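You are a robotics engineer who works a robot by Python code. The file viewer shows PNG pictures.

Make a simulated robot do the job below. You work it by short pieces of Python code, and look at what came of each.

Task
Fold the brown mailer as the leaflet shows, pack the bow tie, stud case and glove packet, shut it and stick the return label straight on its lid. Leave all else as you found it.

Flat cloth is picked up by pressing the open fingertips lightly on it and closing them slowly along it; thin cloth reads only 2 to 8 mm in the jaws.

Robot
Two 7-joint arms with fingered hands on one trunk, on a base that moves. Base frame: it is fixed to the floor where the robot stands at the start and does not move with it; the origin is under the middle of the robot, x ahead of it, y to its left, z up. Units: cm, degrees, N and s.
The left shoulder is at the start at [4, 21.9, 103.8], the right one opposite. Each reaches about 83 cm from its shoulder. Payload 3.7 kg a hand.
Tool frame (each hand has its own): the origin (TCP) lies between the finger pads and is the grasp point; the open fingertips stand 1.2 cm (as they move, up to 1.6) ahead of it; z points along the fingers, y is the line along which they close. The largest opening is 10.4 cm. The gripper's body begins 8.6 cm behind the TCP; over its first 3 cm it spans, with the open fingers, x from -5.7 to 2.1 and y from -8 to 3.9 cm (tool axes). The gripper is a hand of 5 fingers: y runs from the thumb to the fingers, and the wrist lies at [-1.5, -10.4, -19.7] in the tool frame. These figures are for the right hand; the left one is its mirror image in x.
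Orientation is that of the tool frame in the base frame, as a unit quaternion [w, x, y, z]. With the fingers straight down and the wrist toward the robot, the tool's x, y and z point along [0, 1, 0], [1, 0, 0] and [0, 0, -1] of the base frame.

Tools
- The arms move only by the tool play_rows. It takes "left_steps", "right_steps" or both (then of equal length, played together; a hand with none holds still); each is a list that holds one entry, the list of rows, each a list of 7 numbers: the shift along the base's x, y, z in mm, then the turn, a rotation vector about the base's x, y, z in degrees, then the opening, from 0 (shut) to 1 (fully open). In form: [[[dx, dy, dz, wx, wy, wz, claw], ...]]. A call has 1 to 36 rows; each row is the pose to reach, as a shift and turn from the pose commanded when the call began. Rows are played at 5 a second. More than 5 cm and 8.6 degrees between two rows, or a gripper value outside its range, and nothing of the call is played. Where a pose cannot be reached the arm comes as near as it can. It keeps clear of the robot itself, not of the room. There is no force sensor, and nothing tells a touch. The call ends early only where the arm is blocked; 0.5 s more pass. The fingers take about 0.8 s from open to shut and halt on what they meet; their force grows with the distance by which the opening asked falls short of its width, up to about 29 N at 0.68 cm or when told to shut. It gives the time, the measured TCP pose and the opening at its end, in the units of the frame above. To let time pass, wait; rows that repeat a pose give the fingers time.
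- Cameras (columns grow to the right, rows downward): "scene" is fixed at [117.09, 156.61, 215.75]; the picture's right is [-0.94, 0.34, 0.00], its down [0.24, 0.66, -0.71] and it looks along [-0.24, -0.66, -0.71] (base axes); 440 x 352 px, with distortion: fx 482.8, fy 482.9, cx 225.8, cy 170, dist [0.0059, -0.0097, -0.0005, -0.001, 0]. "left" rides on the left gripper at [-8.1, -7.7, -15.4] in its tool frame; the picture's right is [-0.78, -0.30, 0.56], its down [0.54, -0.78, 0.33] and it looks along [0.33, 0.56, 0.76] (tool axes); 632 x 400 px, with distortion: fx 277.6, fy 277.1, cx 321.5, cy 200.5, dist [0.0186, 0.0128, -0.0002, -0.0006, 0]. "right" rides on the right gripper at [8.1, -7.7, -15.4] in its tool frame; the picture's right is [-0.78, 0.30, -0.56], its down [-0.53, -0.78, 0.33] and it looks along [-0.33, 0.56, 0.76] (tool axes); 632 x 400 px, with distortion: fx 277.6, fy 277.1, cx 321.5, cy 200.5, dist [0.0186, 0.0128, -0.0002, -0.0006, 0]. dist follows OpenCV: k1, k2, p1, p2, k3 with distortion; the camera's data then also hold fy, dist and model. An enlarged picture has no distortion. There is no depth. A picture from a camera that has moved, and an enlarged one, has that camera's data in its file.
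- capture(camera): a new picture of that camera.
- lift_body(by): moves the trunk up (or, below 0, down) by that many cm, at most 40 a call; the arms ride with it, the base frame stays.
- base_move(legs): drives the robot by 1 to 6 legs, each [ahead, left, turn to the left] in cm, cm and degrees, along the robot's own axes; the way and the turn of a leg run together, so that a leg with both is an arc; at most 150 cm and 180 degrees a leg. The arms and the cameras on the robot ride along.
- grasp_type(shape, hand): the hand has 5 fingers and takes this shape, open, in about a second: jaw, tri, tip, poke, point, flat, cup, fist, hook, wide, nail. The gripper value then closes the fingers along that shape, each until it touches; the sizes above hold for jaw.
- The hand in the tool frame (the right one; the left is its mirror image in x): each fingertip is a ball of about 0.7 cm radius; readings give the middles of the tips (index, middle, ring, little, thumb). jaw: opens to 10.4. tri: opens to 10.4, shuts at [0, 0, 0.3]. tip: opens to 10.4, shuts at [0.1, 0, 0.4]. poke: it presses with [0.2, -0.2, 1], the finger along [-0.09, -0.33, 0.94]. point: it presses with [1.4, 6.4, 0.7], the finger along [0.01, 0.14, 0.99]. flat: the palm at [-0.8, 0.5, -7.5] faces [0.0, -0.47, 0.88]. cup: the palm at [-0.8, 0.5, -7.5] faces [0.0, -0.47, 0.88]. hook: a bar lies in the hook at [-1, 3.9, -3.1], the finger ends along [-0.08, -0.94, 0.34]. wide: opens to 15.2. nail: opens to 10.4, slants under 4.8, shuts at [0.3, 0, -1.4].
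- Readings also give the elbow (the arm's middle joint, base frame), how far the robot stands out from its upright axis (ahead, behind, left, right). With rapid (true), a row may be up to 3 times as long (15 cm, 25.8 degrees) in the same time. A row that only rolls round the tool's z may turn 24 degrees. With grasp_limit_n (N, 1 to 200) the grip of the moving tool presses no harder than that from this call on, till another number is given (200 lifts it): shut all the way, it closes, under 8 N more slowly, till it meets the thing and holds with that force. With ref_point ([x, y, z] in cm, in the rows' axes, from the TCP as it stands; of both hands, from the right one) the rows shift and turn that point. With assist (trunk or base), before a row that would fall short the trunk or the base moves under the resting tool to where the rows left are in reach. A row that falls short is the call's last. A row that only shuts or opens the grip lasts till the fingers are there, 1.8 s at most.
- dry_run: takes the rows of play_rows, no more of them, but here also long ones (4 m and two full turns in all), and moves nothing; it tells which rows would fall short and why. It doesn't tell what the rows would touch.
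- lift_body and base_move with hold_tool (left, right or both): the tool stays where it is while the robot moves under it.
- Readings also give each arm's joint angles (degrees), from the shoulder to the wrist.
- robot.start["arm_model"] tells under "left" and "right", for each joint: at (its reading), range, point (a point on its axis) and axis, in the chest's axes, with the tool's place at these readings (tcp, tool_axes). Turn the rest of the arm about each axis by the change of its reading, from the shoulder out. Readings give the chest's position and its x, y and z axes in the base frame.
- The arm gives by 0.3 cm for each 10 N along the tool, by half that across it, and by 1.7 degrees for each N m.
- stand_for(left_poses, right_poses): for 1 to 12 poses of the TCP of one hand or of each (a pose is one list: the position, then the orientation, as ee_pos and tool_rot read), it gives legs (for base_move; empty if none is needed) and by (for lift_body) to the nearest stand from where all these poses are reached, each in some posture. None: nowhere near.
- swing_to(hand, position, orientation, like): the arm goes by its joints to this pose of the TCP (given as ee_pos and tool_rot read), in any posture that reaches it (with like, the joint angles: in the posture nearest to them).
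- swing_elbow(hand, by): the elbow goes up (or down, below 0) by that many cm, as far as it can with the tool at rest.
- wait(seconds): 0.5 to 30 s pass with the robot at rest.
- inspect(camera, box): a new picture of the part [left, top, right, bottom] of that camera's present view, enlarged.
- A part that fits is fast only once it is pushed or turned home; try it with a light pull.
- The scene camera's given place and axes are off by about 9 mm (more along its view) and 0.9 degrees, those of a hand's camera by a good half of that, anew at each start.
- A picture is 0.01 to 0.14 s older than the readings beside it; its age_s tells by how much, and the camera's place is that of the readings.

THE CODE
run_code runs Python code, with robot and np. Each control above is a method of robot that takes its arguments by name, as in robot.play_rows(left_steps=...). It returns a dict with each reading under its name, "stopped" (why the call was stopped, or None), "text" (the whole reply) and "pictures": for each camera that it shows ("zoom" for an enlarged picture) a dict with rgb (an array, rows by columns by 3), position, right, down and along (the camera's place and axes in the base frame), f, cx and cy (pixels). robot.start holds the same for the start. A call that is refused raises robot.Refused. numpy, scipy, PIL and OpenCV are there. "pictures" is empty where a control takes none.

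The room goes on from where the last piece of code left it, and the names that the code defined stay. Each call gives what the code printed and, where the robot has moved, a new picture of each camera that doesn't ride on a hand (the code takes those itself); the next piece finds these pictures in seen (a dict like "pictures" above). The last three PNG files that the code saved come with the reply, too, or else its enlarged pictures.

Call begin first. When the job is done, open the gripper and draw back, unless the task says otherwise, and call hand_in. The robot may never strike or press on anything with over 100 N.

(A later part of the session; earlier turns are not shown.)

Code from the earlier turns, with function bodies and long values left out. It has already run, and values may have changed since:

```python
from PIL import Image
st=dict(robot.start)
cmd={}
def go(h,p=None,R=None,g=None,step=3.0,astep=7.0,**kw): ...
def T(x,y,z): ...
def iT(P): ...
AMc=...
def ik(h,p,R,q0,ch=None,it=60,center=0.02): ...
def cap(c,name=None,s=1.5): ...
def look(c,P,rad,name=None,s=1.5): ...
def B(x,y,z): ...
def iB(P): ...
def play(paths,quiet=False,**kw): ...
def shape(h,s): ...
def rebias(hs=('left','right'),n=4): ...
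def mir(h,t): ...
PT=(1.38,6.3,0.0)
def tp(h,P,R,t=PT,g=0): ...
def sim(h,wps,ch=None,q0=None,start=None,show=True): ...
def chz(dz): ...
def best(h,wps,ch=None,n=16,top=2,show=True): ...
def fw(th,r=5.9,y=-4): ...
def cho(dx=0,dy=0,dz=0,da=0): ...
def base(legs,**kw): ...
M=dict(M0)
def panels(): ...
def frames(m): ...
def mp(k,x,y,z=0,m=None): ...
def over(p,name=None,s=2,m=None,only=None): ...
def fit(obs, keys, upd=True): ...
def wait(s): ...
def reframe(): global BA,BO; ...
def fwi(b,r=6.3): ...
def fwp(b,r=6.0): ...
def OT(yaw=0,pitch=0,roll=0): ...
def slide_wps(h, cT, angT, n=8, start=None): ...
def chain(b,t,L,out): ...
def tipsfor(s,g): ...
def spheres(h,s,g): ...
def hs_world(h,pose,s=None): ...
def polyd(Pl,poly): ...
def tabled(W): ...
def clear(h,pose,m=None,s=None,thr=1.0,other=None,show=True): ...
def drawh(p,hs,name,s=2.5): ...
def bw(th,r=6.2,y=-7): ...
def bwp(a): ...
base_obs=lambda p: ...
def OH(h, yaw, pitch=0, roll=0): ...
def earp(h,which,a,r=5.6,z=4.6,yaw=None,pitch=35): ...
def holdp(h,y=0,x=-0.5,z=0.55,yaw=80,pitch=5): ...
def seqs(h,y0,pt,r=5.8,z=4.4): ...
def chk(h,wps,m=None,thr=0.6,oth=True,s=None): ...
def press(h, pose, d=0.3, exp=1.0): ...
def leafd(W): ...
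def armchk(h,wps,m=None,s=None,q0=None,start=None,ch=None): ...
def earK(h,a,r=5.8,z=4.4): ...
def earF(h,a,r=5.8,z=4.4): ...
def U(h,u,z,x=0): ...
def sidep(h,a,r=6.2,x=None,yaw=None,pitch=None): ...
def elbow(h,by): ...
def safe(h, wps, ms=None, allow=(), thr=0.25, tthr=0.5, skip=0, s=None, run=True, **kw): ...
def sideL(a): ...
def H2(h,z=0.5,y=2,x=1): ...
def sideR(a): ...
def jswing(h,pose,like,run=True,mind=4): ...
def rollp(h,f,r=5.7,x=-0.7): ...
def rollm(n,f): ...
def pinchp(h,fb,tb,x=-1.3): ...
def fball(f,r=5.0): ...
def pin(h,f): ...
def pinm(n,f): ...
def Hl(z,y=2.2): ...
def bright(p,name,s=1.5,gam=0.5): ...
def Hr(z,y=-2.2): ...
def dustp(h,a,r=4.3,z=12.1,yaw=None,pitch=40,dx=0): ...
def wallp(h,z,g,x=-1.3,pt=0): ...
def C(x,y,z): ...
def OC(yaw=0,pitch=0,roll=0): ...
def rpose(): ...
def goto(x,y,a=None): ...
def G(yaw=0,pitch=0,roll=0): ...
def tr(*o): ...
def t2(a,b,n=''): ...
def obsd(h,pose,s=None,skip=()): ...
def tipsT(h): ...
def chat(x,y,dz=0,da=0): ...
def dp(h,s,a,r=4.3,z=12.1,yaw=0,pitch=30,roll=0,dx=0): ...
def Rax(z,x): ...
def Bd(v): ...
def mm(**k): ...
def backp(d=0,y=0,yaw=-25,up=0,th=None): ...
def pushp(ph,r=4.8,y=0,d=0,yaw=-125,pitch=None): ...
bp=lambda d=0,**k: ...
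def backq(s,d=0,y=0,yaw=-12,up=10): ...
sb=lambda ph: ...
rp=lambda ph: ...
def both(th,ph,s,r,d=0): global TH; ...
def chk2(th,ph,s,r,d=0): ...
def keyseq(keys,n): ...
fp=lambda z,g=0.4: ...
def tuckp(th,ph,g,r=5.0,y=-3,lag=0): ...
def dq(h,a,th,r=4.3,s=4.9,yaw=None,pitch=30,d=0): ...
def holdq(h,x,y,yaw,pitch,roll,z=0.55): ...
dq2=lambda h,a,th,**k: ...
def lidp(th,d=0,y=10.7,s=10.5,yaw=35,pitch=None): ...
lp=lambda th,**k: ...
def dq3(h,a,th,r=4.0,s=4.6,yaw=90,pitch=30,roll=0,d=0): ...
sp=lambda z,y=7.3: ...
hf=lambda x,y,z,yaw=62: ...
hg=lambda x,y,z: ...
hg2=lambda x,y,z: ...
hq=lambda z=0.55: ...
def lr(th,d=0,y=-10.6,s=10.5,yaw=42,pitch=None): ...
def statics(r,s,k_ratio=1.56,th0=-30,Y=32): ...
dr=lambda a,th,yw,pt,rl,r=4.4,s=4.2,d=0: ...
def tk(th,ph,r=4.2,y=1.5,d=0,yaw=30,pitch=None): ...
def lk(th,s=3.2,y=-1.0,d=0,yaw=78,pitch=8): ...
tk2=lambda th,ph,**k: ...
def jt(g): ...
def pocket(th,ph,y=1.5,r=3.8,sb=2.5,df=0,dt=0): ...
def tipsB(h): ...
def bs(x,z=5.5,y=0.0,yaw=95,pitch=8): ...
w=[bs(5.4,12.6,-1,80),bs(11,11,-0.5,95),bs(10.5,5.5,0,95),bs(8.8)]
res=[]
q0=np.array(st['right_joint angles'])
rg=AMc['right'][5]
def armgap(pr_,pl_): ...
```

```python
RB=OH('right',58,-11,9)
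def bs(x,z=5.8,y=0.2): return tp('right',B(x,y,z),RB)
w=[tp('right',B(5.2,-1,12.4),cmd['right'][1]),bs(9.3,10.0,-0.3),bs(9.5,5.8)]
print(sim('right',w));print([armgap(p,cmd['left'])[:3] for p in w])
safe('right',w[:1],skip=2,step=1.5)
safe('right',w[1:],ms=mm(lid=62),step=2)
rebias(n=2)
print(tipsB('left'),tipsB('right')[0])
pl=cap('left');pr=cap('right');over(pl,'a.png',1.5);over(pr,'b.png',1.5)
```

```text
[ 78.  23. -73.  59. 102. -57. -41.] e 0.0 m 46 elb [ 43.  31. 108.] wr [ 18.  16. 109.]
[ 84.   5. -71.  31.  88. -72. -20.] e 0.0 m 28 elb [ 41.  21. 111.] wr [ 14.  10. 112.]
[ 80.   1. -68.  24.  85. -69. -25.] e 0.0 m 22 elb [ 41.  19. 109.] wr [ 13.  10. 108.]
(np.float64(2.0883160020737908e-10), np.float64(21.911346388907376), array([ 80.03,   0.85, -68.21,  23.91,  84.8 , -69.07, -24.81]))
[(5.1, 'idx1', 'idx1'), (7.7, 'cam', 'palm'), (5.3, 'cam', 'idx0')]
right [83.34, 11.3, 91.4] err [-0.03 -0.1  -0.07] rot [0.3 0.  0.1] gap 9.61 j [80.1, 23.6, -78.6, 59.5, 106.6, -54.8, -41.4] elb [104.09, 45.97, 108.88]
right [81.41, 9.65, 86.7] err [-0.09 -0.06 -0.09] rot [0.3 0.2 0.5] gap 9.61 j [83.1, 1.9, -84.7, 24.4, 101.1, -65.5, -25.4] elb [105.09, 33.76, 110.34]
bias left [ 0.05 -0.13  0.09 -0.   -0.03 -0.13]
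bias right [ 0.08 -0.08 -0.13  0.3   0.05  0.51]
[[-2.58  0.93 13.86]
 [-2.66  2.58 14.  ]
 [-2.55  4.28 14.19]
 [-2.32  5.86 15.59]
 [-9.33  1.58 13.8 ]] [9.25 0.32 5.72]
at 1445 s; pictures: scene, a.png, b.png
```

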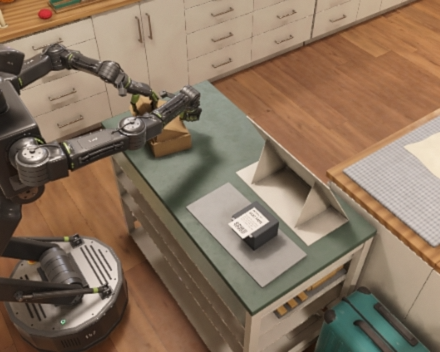

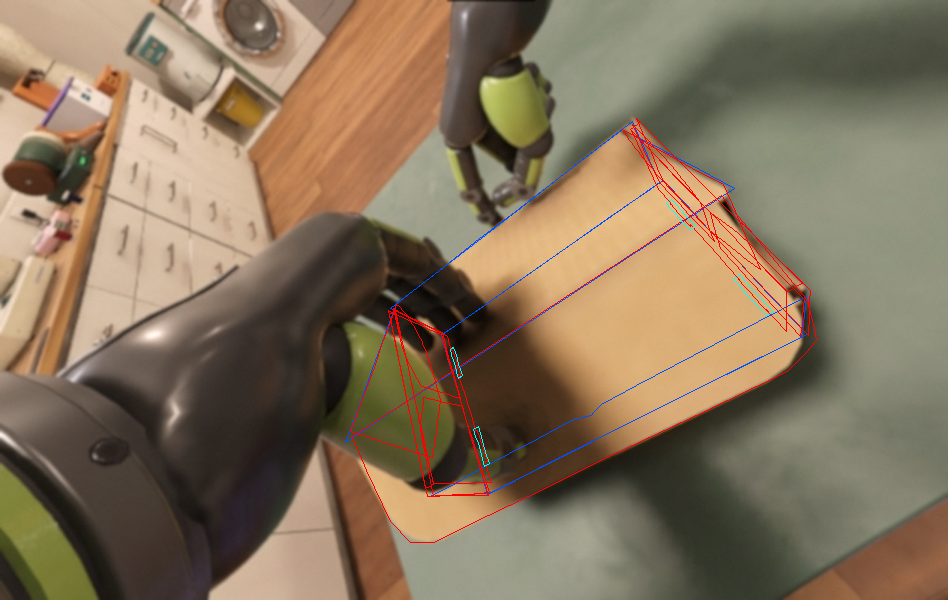

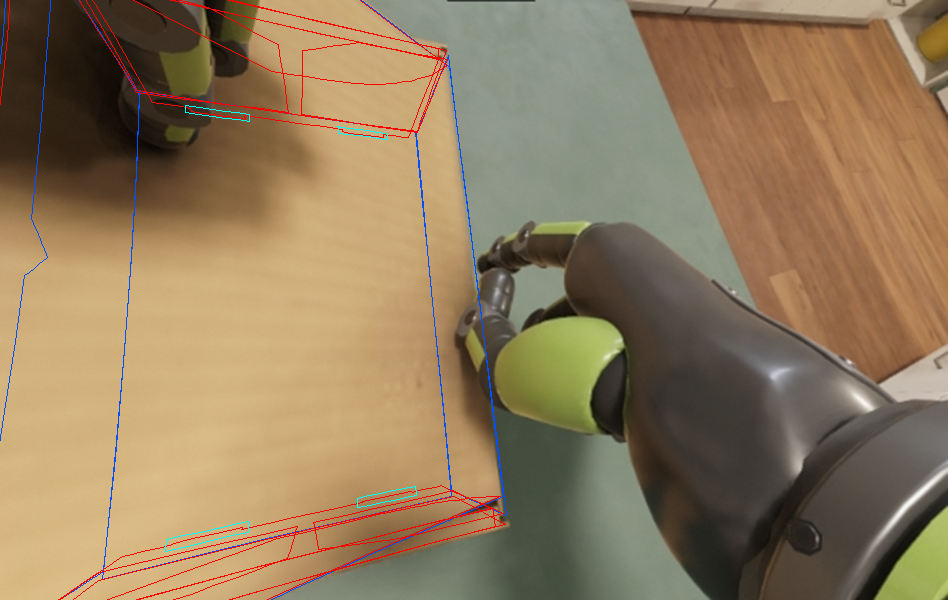

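```python
go('right',*bs(8.75),step=0.5)
w=[pocket(63,ph) for ph in np.linspace(55,85,7)]
play({'left':w})
print(tipsB('left'),tipsB('right')[0], np.round(iB(mp('tuck',33.1,1.5,-0.88,mm(lid=63,tuck=85))),2))
M.update(lid=63,tuck=85)
pl=cap('left');pr=cap('right');zs=look('scene',B(0,0,10),20);over(pl,'a.png',1.5);over(pr,'b.png',1.5);over(zs,'c.png',1.5)
```

```text
right [82.07, 9.76, 86.88] err [-0.17  0.01  0.09] rot [ 0.4  0.1 -0.1] gap 9.61 j [83.2, 5.2, -85.3, 31.6, 99.8, -64.7, -20.6] elb [104.91, 35.61, 110.13]
left [94.68, 3.24, 92.98] err [ 0.02  0.1  -0.1 ] rot [-0.1 -0.   0.1] gap 4.53 j [73.7, 36.4, -83.6, 117.2, 19.9, -72.9, 75.8] elb [126.67, -23.03, 106.44]
[[-2.53  0.75 13.7 ]
 [-2.64  2.45 13.72]
 [-2.52  4.06 14.07]
 [-2.94  5.68 15.42]
 [-8.13  1.35 11.58]] [8.94 0.12 5.81] [-8.   1.5 11.6]
at 1448 s; pictures: scene, a.png, b.png, c.png
```

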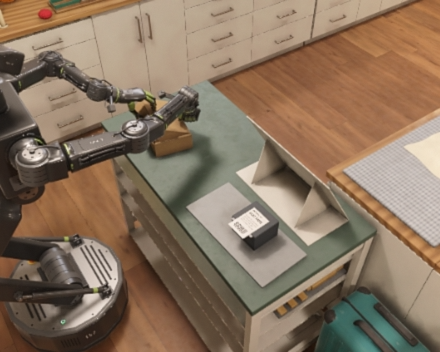

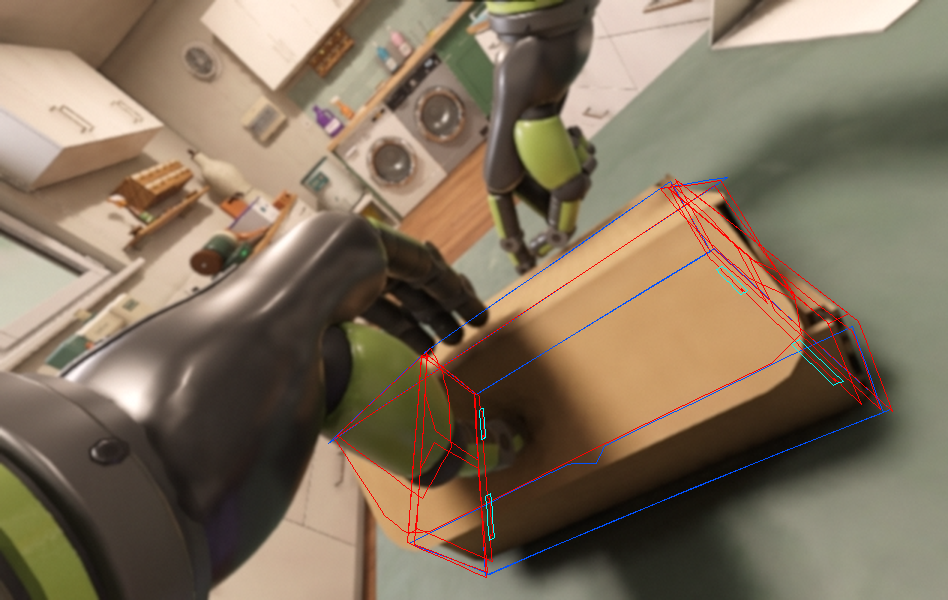

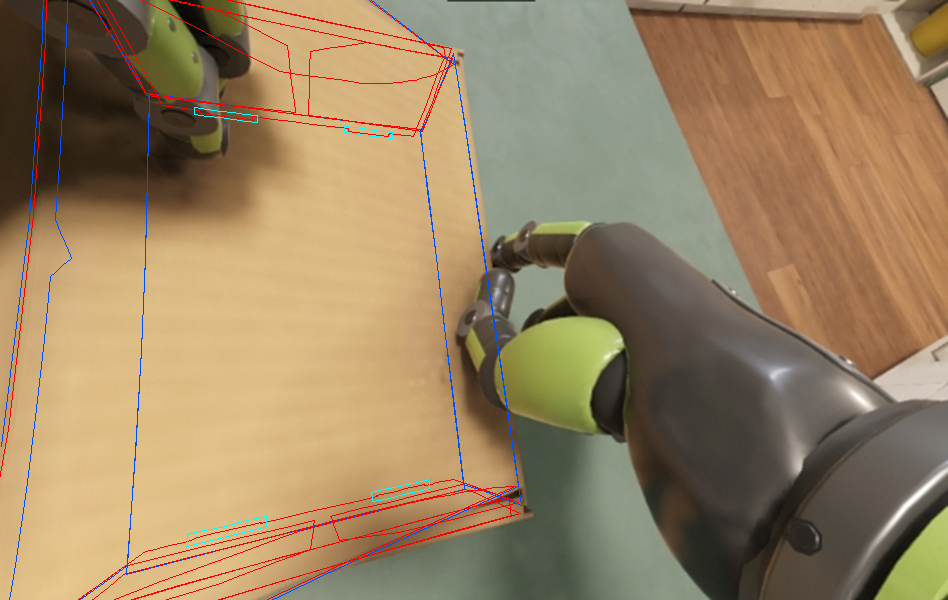

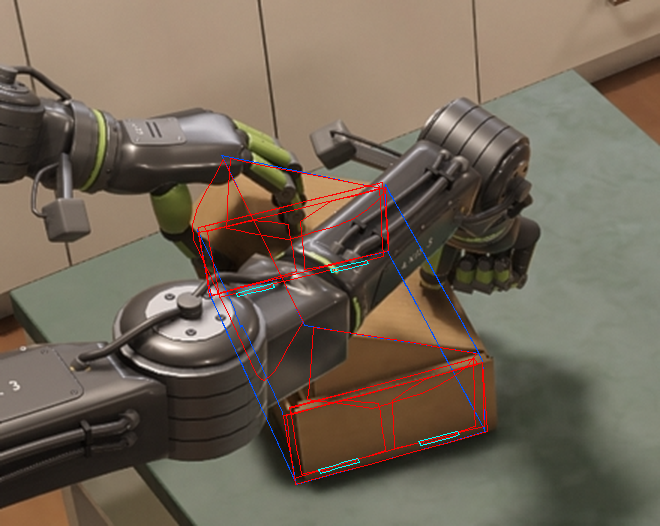

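```python
z1=look('left',B(-7,-8,8),8,'a.png');z2=look('left',B(-7,8,6),8,'b.png');Image.fromarray(pl['rgb']).resize((948,600),Image.LANCZOS).save('c.png')
```

```text
at 1448 s; pictures: a.png, b.png, c.png
```

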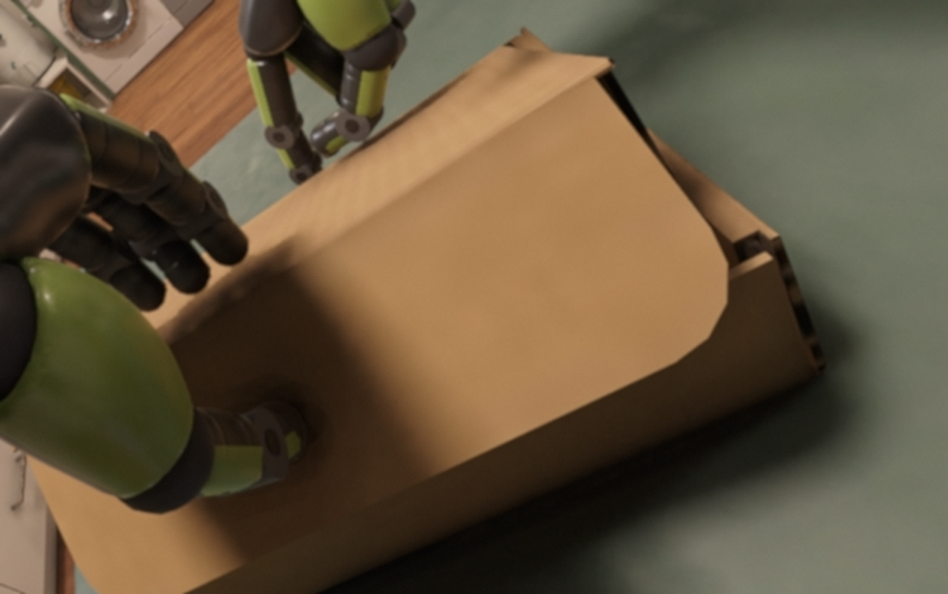

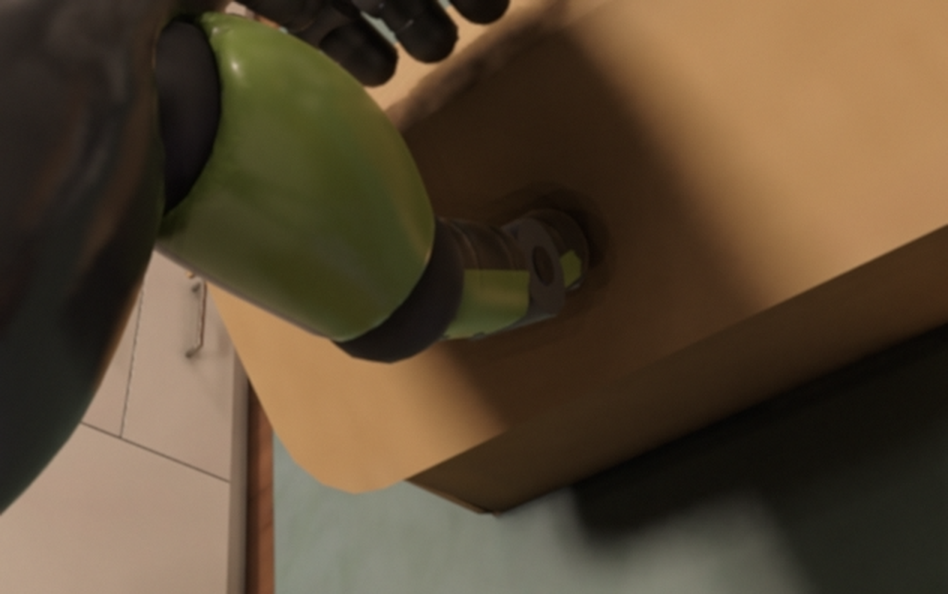

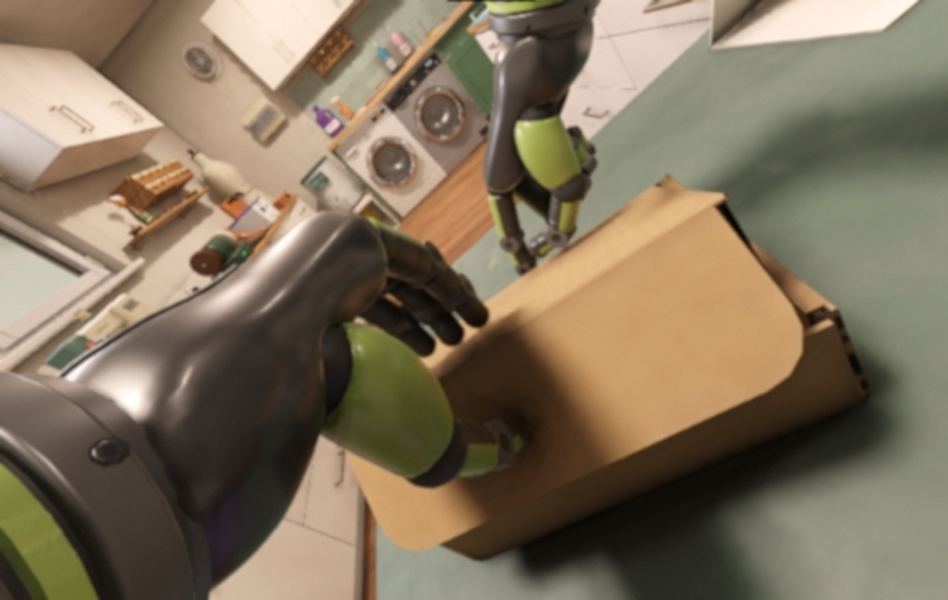

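```python
obs=[(z1,1.5,610,60,'lid',29.35,-10.8),(z1,1.5,728,260,'tuck',34,-10.35),(z1,1.5,710,337,'tuck',35.8,-8.5),(z1,1.5,773,256,'F',-14.7,-11.55),(z1,1.5,824,368,'base',-7.65,-11.95),(z1,1.5,524,29,'sR',7.65,-18.95),
(z2,1.5,490,516,'base',-7.65,11.95),(z2,1.5,360,494,'tuck',35.8,8.5),(z2,1.5,272,432,'tuck',34,10.35),
(pr,1.5,532,514,'sR',7.65,-18.95),(pr,1.5,464,49,'sL',7.65,18.95),(zs,1.5,497,432,'base',7.65,-11.95),(zs,1.5,296,487,'base',-7.65,-11.95)]
M.update(x=0.3,y=0.1,yaw=0.2,lid=66,tuck=80)
fit(obs,['x','y','yaw','lid','tuck'])
over(pl,'a.png',1.5);over(z1,'b.png',1.5)
print(np.round(iB(mp('tuck',35.8,0,0)),2),np.round(iB(mp('tuck',29.3,0,0)),2),np.round(iB(mp('F',-14.7,3,0)),2))
Fr=frames(M);t=T(*tipsT('left')[4]);print((t-Fr['tuck'][1])@Fr['tuck'][0]);t=T(*tipsT('left')[0]);print((t-Fr['lid'][1])@Fr['lid'][0])
```

```text
{'x': 0.83, 'y': 0.11, 'yaw': -0.92, 'lid': 66.8, 'tuck': 63.47} res [  4.   3.  -0. -21. -13.  16.  -2.  -5.  10.   7.   5.   0.   2.  -2.   0.  -1.   4.   9.   3.  -4.   5.   3.  -2.  -2.   7.  -6.]
[-9.84  0.28  9.35] [-4.77  0.2  13.41] [-6.93  3.24  7.35]
[33.08  1.1  -0.69]
[27.4   0.59 -1.2 ]
at 1448 s; pictures: a.png, b.png
```

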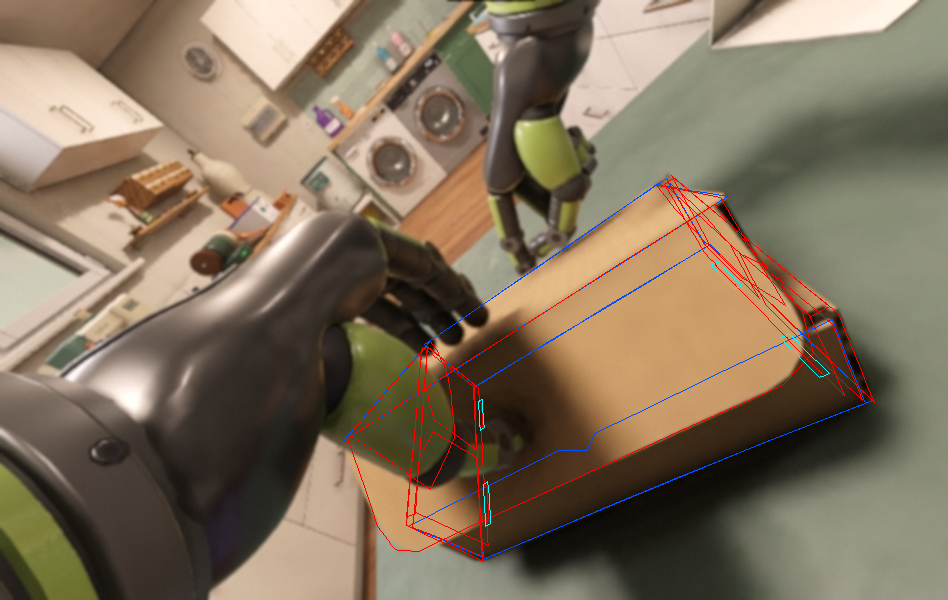

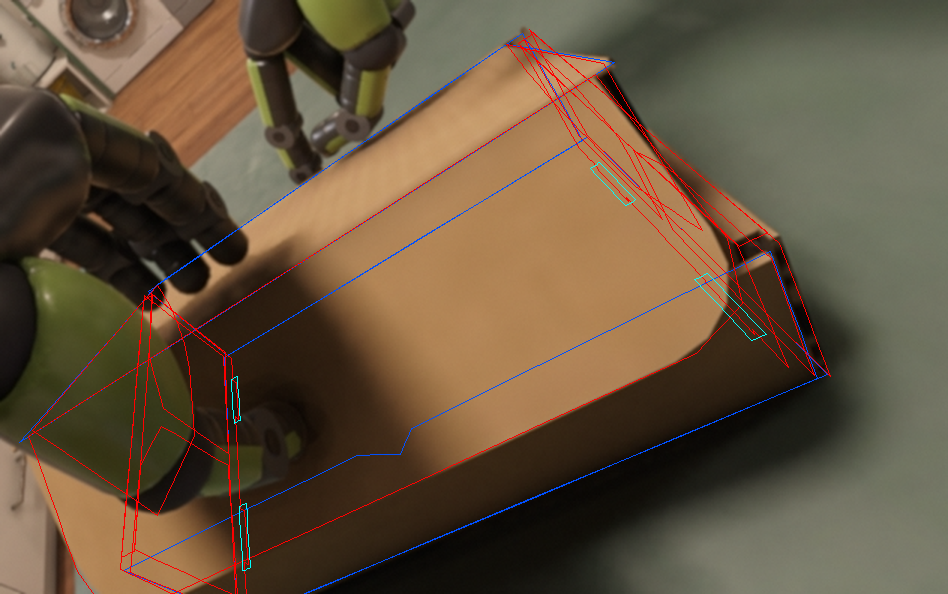

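```python
reframe()
w=[pocket(th,ph,y=1.3) for th,ph in [(65,70),(63.5,75),(62,80),(61.5,85),(61,90),(61,95)]]
play({'left':w})
print(tipsB('left'),tipsB('right')[0], np.round(iB(mp('tuck',33.1,1.3,-0.88,mm(lid=61,tuck=95))),2))
M.update(lid=61,tuck=95)
pl=cap('left');pr=cap('right');z1=look('left',B(-7,-8,8),8,'c.png');over(pl,'a.png',1.5);over(pr,'b.png',1.5)
```

```text
B at T [17.6  -5.24 80.  ] ang -191.71112550083336
left [93.52, 3.14, 93.42] err [0.13 0.07 0.14] rot [ 0.1 -0.2  0.1] gap 4.7 j [71.8, 36.7, -83.0, 116.3, 14.7, -69.7, 76.0] elb [126.87, -22.82, 105.5]
[[-2.35  0.59 14.32]
 [-2.48  2.35 14.33]
 [-2.52  4.02 14.64]
 [-2.87  5.42 15.86]
 [-8.22  1.26 11.65]] [8.23 0.34 5.9 ] [-7.35  1.3  11.68]
at 1450 s; pictures: scene, c.png, a.png, b.png
```

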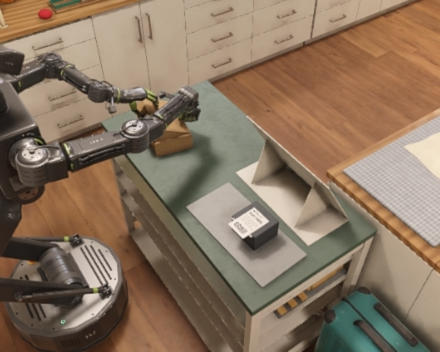

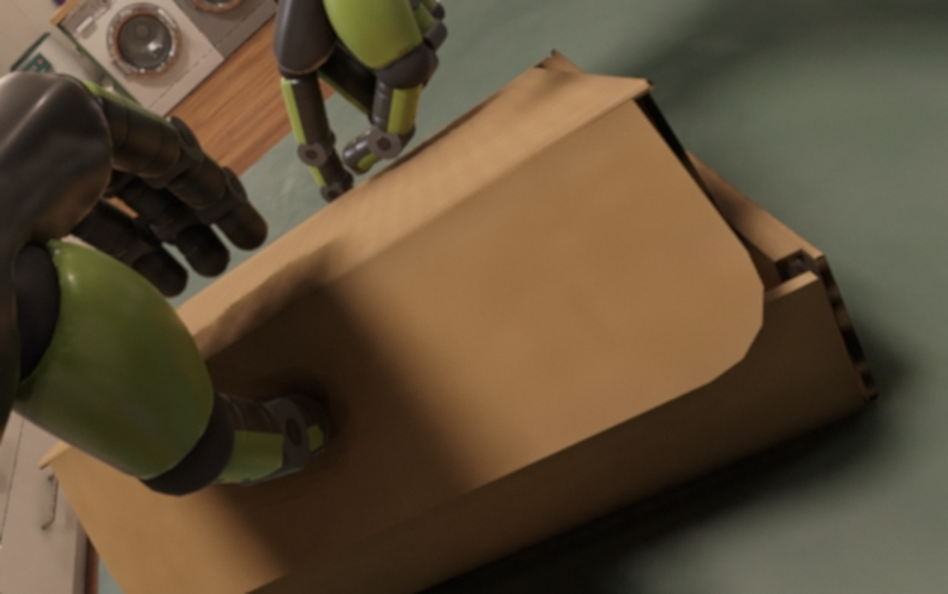

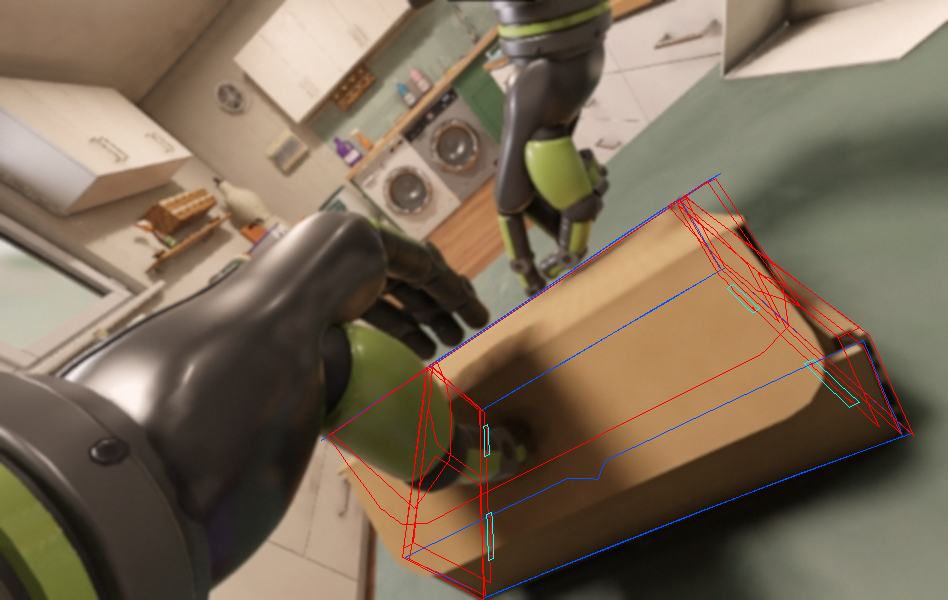

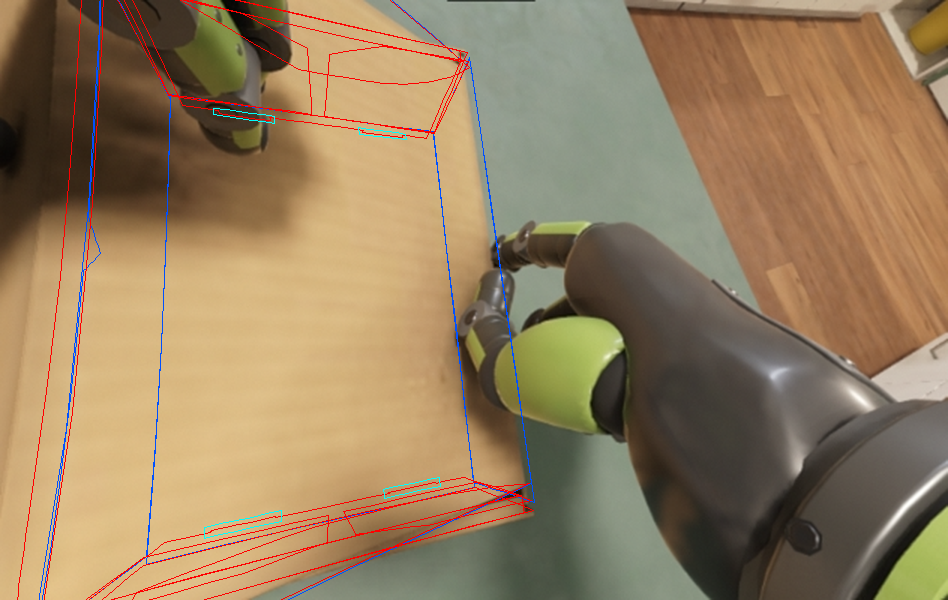

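```python
obs=[(z1,1.5,649,83,'lid',29.35,-10.8),(z1,1.5,748,358,'tuck',35.6,-9.3),(z1,1.5,816,274,'F',-14.7,-11.55),(z1,1.5,876,397,'base',-7.65,-11.95),(z1,1.5,554,51,'sR',7.65,-18.95),(z1,1.5,41,464,'lid',29.35,10.8),
(pl,1.5,483,597,'base',-7.65,11.95),(pl,1.5,425,574,'tuck',35.6,9.3),
(pr,1.5,533,512,'sR',7.65,-18.95),(pr,1.5,467,52,'sL',7.65,18.95)]
M.update(x=0.1,y=0.1,yaw=0.2,lid=66,tuck=80)
fit(obs,['x','y','yaw','lid','tuck'])
over(pl,'a.png',1.5);over(pr,'b.png',1.5)
def rep():
    print('tip',np.round(iB(mp('tuck',35.8,0,0)),2),'crease',np.round(iB(mp('tuck',29.3,0,0)),2),'walltop',np.round(iB(mp('F',-14.7,3,0)),2))
    Fr=frames(M);t=T(*tipsT('left')[4]);print('thumb',np.round((t-Fr['tuck'][1])@Fr['tuck'][0],2));t=T(*tipsT('left')[0]);print('idx',np.round((t-Fr['lid'][1])@Fr['lid'][0],2))
rep();print(st['left_fingertips'],cmd['left'][2])
z2=look('scene',B(-4,-10,6),10,'c.png')
```

```text
{'x': 0.05, 'y': 0.2, 'yaw': -0.32, 'lid': 68.5, 'tuck': 77.48} res [ 1.  6.  5. -7. -7. -4.  5.  8.  2. -1.  1. -3. -3.  3. -3. -1.  0. -5.  3. -2.]
tip [-9.51  0.25  7.72] crease [-5.73  0.23 13.01] walltop [-7.75  3.24  7.35]
thumb [31.86  1.01 -1.24]
idx [26.71  0.38 -2.53]
[[-0.65, 2.89, 0.43], [1.11, 2.78, 0.37], [2.78, 2.89, 0.07], [4.17, 3.12, -1.18], [0.03, -3.55, 0.21]] 0.4113650561234674
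at 1450 s; pictures: a.png, b.png, c.png
```

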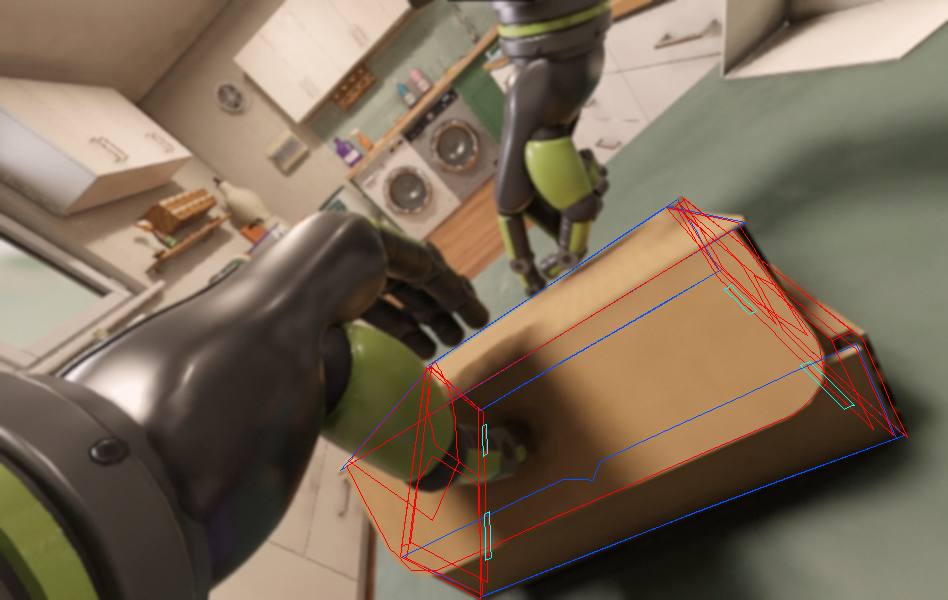

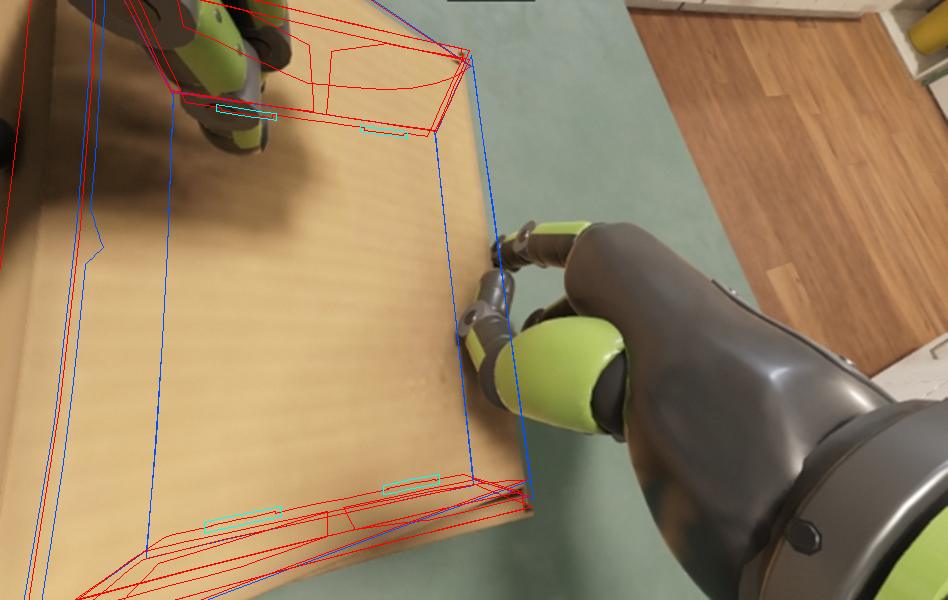

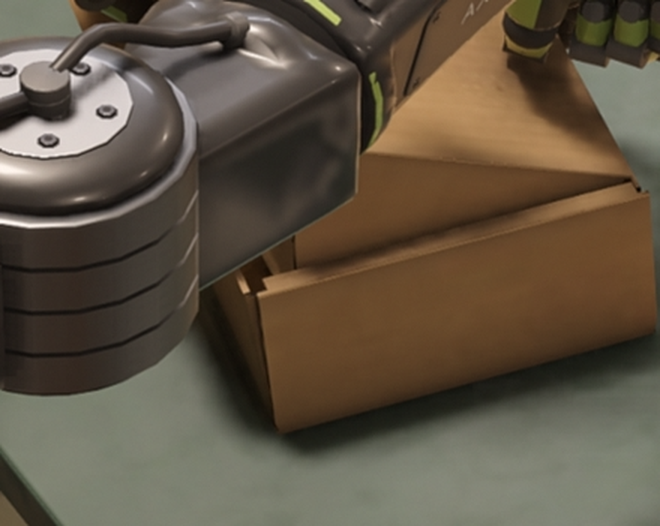

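```python
reframe()
S,N=spheres('left','point',0)
for s,n in zip(S,N):
    if n.startswith(('idx','mid1','mid2','thumb2','thumbTIP','midTIP')): print(n,np.round(s,2))
print(PT)
def shoe(th,ph,below=1.3,y=2.0,yaw=15,pitch=-8,d=0):
    m=mm(lid=th,tuck=ph);R=OH('left',yaw,pitch);u=R@mir('left',np.array([0.01,0.14,0.99]));u/=np.linalg.norm(u)
    ey=Bd([0,1,0]);n=np.cross(ey,u);n/=np.linalg.norm(n)
    if n@Bd([1,0,0])>0: n=-n
    return tp('left',mp('tuck',35.8,y,-0.15,m)+(0.75+d)*n+below*u,R)
for k in [(55,56),(55,70),(55,85),(55,95),(56,104),(60,104)]:
    p=shoe(*k);print(k,np.round(iB(p[0]+p[1]@mir('left',PT)),2));clear('left',p,mm(lid=k[0],tuck=k[1]),'point',0.8,other=(lk(k[0]),'point'))
```

```text
B at T [17.51 -5.42 80.  ] ang -192.03363334158533
idx0 [-0.9  3.1 -7.7  1. ]
idx0 [-0.98  4.1  -6.63  0.97]
idx0 [-1.05  5.09 -5.55  0.93]
idx1 [-1.13  6.09 -4.48  0.9 ]
idx1 [-1.18  6.26 -3.63  0.87]
idx1 [-1.23  6.44 -2.78  0.83]
idx2 [-1.28  6.61 -1.94  0.8 ]
idx2 [-1.31  6.5  -1.28  0.77]
idx2 [-1.34  6.38 -0.63  0.73]
idxTIP [-1.37  6.26  0.03  0.7 ]
mid1 [ 0.91  2.35 -2.98  0.9 ]
mid1 [ 0.89  1.45 -3.22  0.87]
mid1 [ 0.87  0.55 -3.46  0.83]
mid2 [ 0.84 -0.36 -3.7   0.8 ]
mid2 [ 0.85 -0.46 -4.35  0.77]
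mid2 [ 0.85 -0.57 -5.01  0.73]
midTIP [ 0.86 -0.68 -5.67  0.7 ]
thumb2 [-1.51  0.85 -2.97  0.85]
thumb2 [-1.59  1.61 -2.91  0.8 ]
thumb2 [-1.67  2.37 -2.84  0.75]
thumbTIP [-1.75  3.13 -2.78  0.7 ]
(1.38, 6.3, 0.0)
(55, 56) [-10.99   1.99  12.69]
    [(-0.5, 'tuck', 'idx2'), (0.6, 'tuck', 'idxTIP')]
(55, 70) [-10.32   1.99  11.25]
    [(-0.5, 'tuck', 'idx2'), (0.6, 'tuck', 'idxTIP')]
(55, 85) [-9.24  1.99  9.95]
    [(-0.4, 'tuck', 'idx2'), (0.7, 'tuck', 'idxTIP')]
(55, 95) [-8.34  1.99  9.25]
    [(-0.4, 'tuck', 'idx2'), (0.7, 'tuck', 'idxTIP')]
(56, 104) [-7.49  1.99  8.51]
    [(-0.4, 'tuck', 'idx2'), (0.3, 'F', 'idxTIP'), (0.7, 'tuck', 'idxTIP')]
(60, 104) [-7.64  1.99  7.5 ]
    [(-0.7, 'F', 'idxTIP'), (-0.5, 'tuck', 'idx2'), (-0.0, 'F', 'idx2'), (0.7, 'tuck', 'idxTIP')]
at 1450 s; pictures: none, as the robot has not moved
```

```python
def shoe(th,ph,below=0.9,y=2.0,yaw=12,pitch=14,d=0):
    m=mm(lid=th,tuck=ph);R=OH('left',yaw,pitch);u=R@np.array([-0.045,-0.175,0.985]);u/=np.linalg.norm(u)
    ey=Bd([0,1,0]);n=np.cross(ey,u);n/=np.linalg.norm(n)
    if n@Bd([1,0,0])>0: n=-n
    return tp('left',mp('tuck',35.8,y,-0.15,m)+(0.75+d)*n+below*u,R)
for k in [(55,56),(55,70),(55,85),(55,95),(56,104)]:
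    p=shoe(*k);print(k,np.round(iB(p[0]+p[1]@mir('left',PT)),2));clear('left',p,mm(lid=k[0],tuck=k[1]),'point',0.8,other=(lk(k[0]),'point'))
w=[pocket(th,ph,y=1.3,dt=dt) for th,ph,dt in [(61,85,0),(61,75,0),(61,65,0),(60,57,0.2),(59,53,0.5)]]
play({'left':w})
M.update(lid=59,tuck=56)
w=[bs(9.2,5.9),bs(9.0,10.5,-0.3),lk(59,d=2.0),lk(59,d=0.6)]
safe('right',w,skip=1,step=2,allow=('idx','thumb'))
rebias(n=2)
print(tipsB('left'),tipsB('right')[0],np.round(iB(mp('lid',17.8,-1,-0.88)),2))
pl=cap('left');pr=cap('right');over(pl,'a.png',1.5);over(pr,'b.png',1.5)
```

```text
(55, 56) [-10.94   1.95  13.05]
    [(-0.1, 'tuck', 'idx2'), (0.3, 'tuck', 'idxTIP')]
(55, 70) [-10.27   1.95  11.61]
    [(-0.0, 'tuck', 'idx2'), (0.3, 'tuck', 'idxTIP')]
(55, 85) [-9.18  1.95 10.3 ]
    [(0.0, 'tuck', 'idx2'), (0.4, 'tuck', 'idxTIP')]
(55, 95) [-8.29  1.95  9.61]
    [(0.0, 'tuck', 'idx2'), (0.4, 'tuck', 'idxTIP')]
(56, 104) [-7.44  1.95  8.87]
    [(0.1, 'tuck', 'idx2'), (0.4, 'tuck', 'idxTIP'), (0.7, 'F', 'idxTIP')]
left [93.64, 2.81, 95.13] err [-0.04 -0.05 -0.09] rot [-0.3 -0.1  0.1] gap 5.23 j [84.5, 27.8, -78.6, 95.1, 59.9, -80.0, 53.8] elb [122.01, -19.74, 111.47]
right [82.2, 11.22, 89.17] err [ 0.05  0.06 -0.17] rot [ 0.2 -0.  -0.1] gap 9.62 j [78.6, 22.0, -79.2, 56.0, 105.4, -52.5, -41.6] elb [104.4, 44.99, 108.45]
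bias left [-0.13 -0.13 -0.11 -0.25  0.07  0.13]
bias right [-0.03 -0.05  0.    0.17 -0.03 -0.08]
[[-1.9   0.74 14.36]
 [-1.9   2.43 14.37]
 [-1.72  4.09 14.79]
 [-1.39  5.67 16.07]
 [-8.56  1.3  15.03]] [ 5.85 -0.98 10.35] [ 5.52 -1.    9.71]
at 1456 s; pictures: scene, a.png, b.png
```

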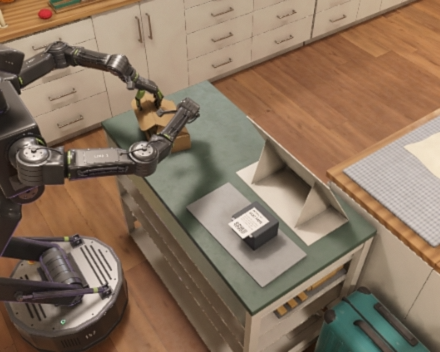

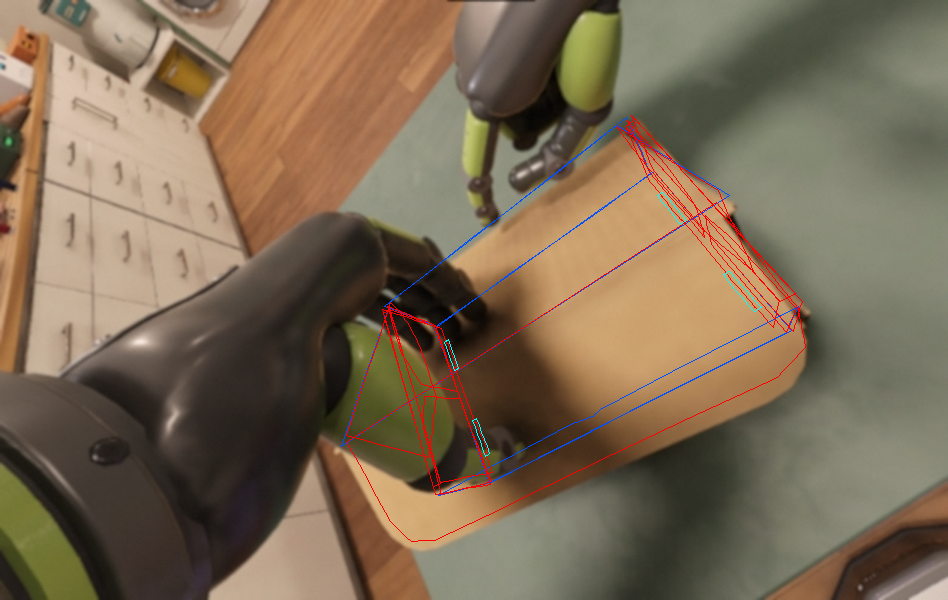

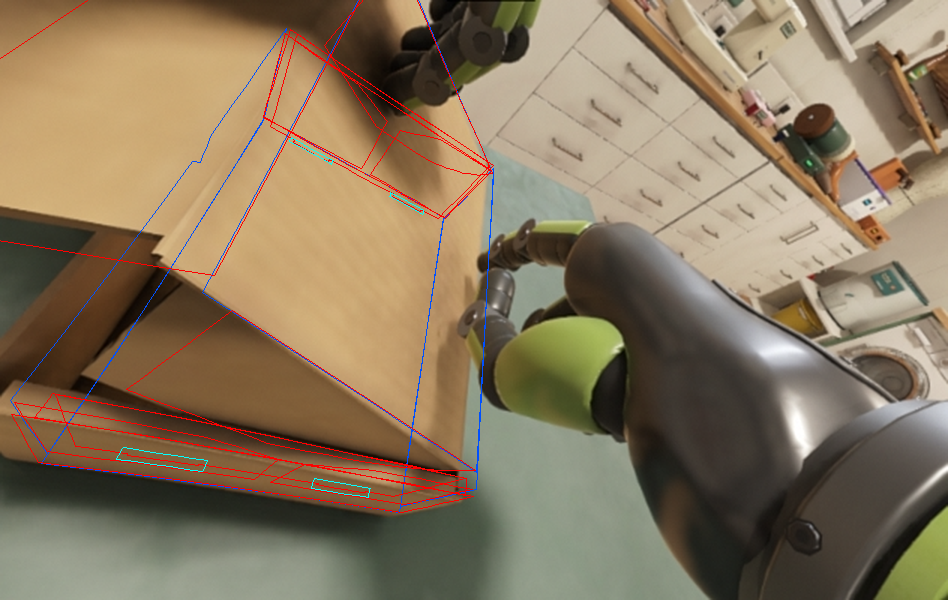

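```python
obs=[(pr,1.5,395,516,'base',7.65,-11.95),(pr,1.5,468,497,'sR',7.65,-18.95),(pr,1.5,153,254,'lid',29.35,-10.8),(pr,1.5,17,459,'base',-7.65,-11.95),
(pl,1.5,733,208,'lid',29.35,-10.8),(pl,1.5,336,452,'lid',29.35,10.8),(pl,1.5,420,549,'tuck',35.6,9.3),(pl,1.5,790,388,'tuck',35.6,-9.3)]
M.update(x=-0.5,y=0.1,yaw=0.2,lid=60,tuck=56)
fit(obs,['x','y','yaw','lid','tuck']);reframe();rep()
go('right',*lk(M['lid'],d=0.1),step=1)
p=cmd['left'];go('left',p[0]+Bd([-0.5,0,2.5]),step=0.6)
safe('left',[(B(-13,3,22),OH('left',10,14),0.5)],ms=mm(lid=55),step=2.5)
shape('left','point');go('left',g=0)
pl=cap('left');pr=cap('right');zs=look('scene',B(0,0,10),20);over(pl,'a.png',1.5);over(pr,'b.png',1.5);over(zs,'c.png',1.5)
```

```text
{'x': -0.48, 'y': 0.18, 'yaw': -1.68, 'lid': 59.16, 'tuck': 58.96} res [-8. -3. -9. -3.  8.  9. -4. -9.  2.  9.  2.  0. -1. -2.  5. -3.]
B at T [17.94 -5.7  80.  ] ang -193.71589569863139
tip [-10.48  -0.    12.22] crease [-4.66 -0.   15.13] walltop [-7.81  3.    7.35]
thumb [32.43  0.88 -1.45]
idx [26.16  0.51 -1.08]
right [83.14, 11.26, 88.9] err [ 0.01  0.09 -0.01] rot [-0.1  0.1 -0.4] gap 9.62 j [78.2, 24.3, -80.4, 61.6, 102.7, -49.6, -36.0] elb [104.36, 46.1, 108.42]
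left [94.28, 2.72, 97.65] err [ 0.23 -0.01  0.04] rot [-0.  0.  0.] gap 5.28 j [86.4, 28.0, -77.0, 96.2, 61.7, -82.6, 53.8] elb [122.61, -19.62, 112.6]
left [102.02, 1.29, 102.0] err [0.22 0.42 0.  ] rot [ 0.3 -0.2 -0. ] gap 5.28 j [84.8, 49.4, -73.3, 127.5, 53.9, -71.3, 56.1] elb [131.3, -27.03, 112.46]
point [[-1.45, 6.38, -0.11], [0.98, -0.72, -5.45], [2.5, -1.1, -5.75], [3.74, -0.94, -6.13], [-1.74, 3.33, -2.74]] 0.0
left [102.08, 1.33, 101.81] err [ 0.28  0.46 -0.19] rot [ 0.3 -0.2 -0. ] gap 9.58 j [84.6, 49.3, -73.4, 127.4, 53.7, -71.2, 56.1] elb [131.3, -27.03, 112.46]
at 1467 s; pictures: scene, a.png, b.png, c.png
```

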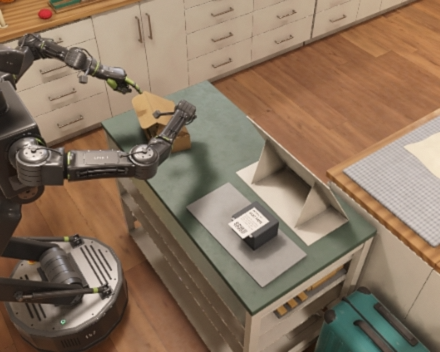

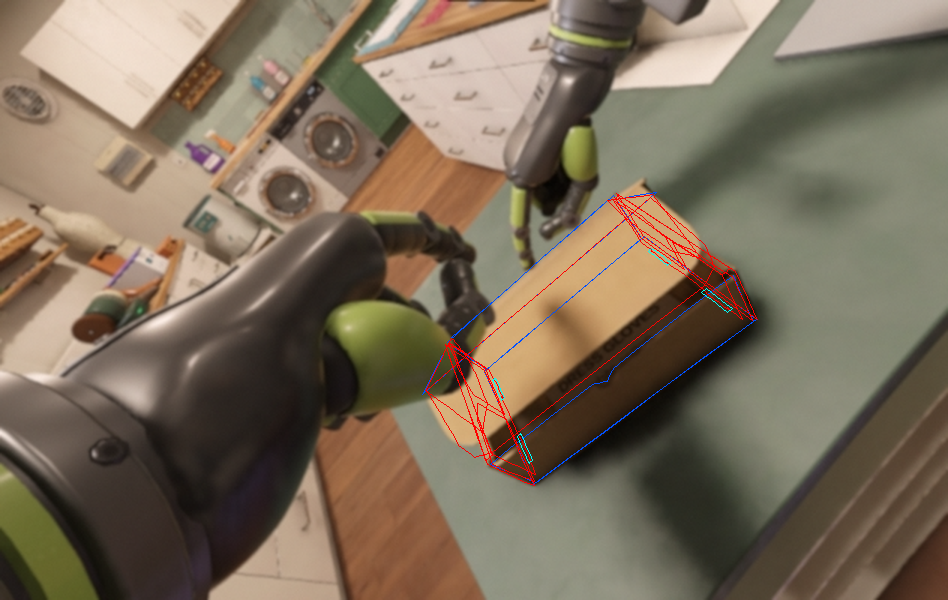

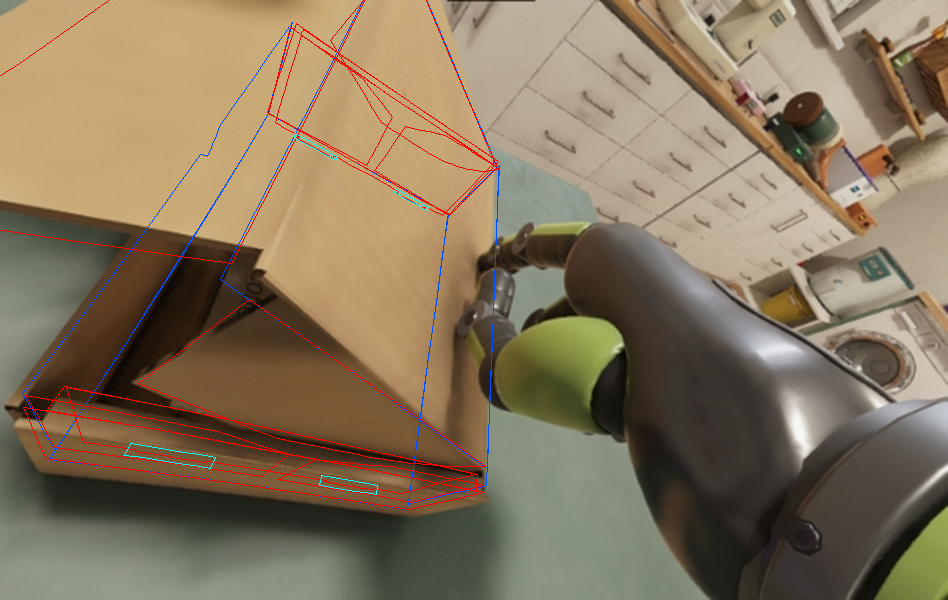

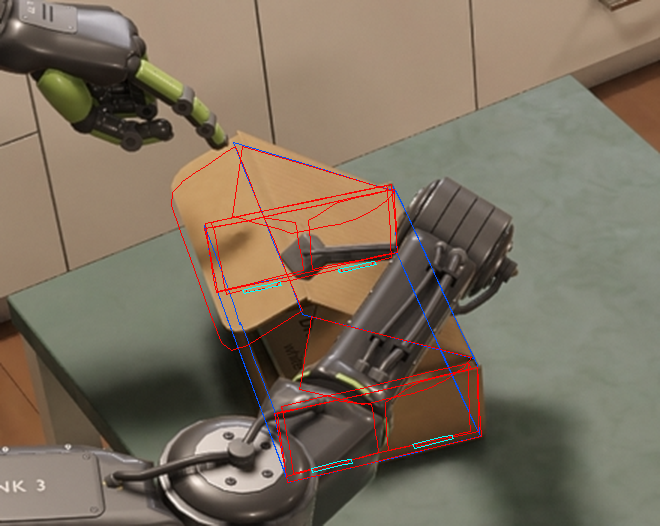

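```python
obs=[(pr,1.5,412,516,'base',7.65,-11.95),(pr,1.5,487,500,'sR',7.65,-18.95),(pr,1.5,264,250,'tuck',29.3,-10.35),(pr,1.5,40,471,'base',-7.65,-11.95),(pr,1.5,6,407,'F',-14.7,-11.55),
(pl,1.5,645,181,'lid',29.35,-10.8),(pl,1.5,467,444,'tuck',35.6,9.3),(pl,1.5,535,484,'base',-7.65,11.95),(pl,1.5,755,318,'base',-7.65,-11.95),(pl,1.5,492,464,'F',-14.7,11.55),
(zs,1.5,237,132,'lid',29.35,10.8),(zs,1.5,303,298,'tuck',29.3,-10.35),(zs,1.5,235,331,'tuck',34.6,-10.2),(zs,1.5,482,436,'base',7.65,-11.95)]
M.update(x=0.1,y=-0.1,yaw=0.2,lid=55,tuck=55)
fit(obs,['x','y','yaw','lid','tuck']);reframe()
print(np.round(iB(mp('tuck',35.8,0,0)),2), tipsB('right')[0]);Fr=frames(M);t=T(*tipsT('right')[0]);print('ridx',np.round((t-Fr['lid'][1])@Fr['lid'][0],2))
th0=M['lid']
w=[shoe(th0,M['tuck'],d=3),shoe(th0,M['tuck'],d=0.5)]
print(sim('left',w+[shoe(th0,80),shoe(th0,104)]))
safe('left',w,step=2);rebias(('left',),n=2)
print(tipsB('left')[0])
z1=look('left',mp('tuck',35.8,1,0),7);over(z1,'a.png',1.5);zs=look('scene',mp('tuck',35.8,1,0),9);over(zs,'b.png',1.5);pr=cap('right');over(pr,'c.png',1.5)
```

```text
{'x': -0.15, 'y': -0.18, 'yaw': 0.17, 'lid': 54.95, 'tuck': 51.75} res [-5. -1. -4. -4.  1.  8. -4. -4.  4. -7.  4. -2. -2.  2.  1.  3.  7.  0.  1.  1.  1.  2.  5.  3.  5. -1. -1.  3.]
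B at T [18.13 -5.56 80.  ] ang -193.54409981720912
[-10.33   0.    14.32] [ 5.73 -0.98  9.86]
ridx [17.78 -0.98 -0.89]
[ 65.  62. -77. 140.  34. -62.  60.] e 0.0 m 4 elb [ 58. -50. 107.] wr [ 49. -22. 108.]
[ 66.  59. -75. 135.  36. -61.  57.] e 0.0 m 9 elb [ 57. -49. 107.] wr [ 47. -22. 109.]
[ 62.  56. -76. 130.  32. -58.  56.] e 0.0 m 14 elb [ 56. -48. 105.] wr [ 45. -21. 106.]
[ 60.  53. -75. 124.  31. -56.  54.] e 0.0 m 20 elb [ 55. -47. 104.] wr [ 43. -21. 104.]
(np.float64(5.713994902612638e-14), np.float64(4.086735765987669), array([ 59.82,  52.78, -75.05, 124.1 ,  31.02, -56.21,  53.7 ]))
left [106.39, -0.04, 92.07] err [0.16 0.4  0.1 ] rot [ 0.3 -0.3 -0.3] gap 9.58 j [70.9, 58.7, -79.8, 135.4, 36.9, -61.0, 59.3] elb [136.99, -29.15, 107.81]
bias left [ 0.11  0.17  0.08  0.2  -0.14 -0.01]
[-11.67   1.89  13.75]
at 1470 s; pictures: scene, a.png, b.png, c.png
```

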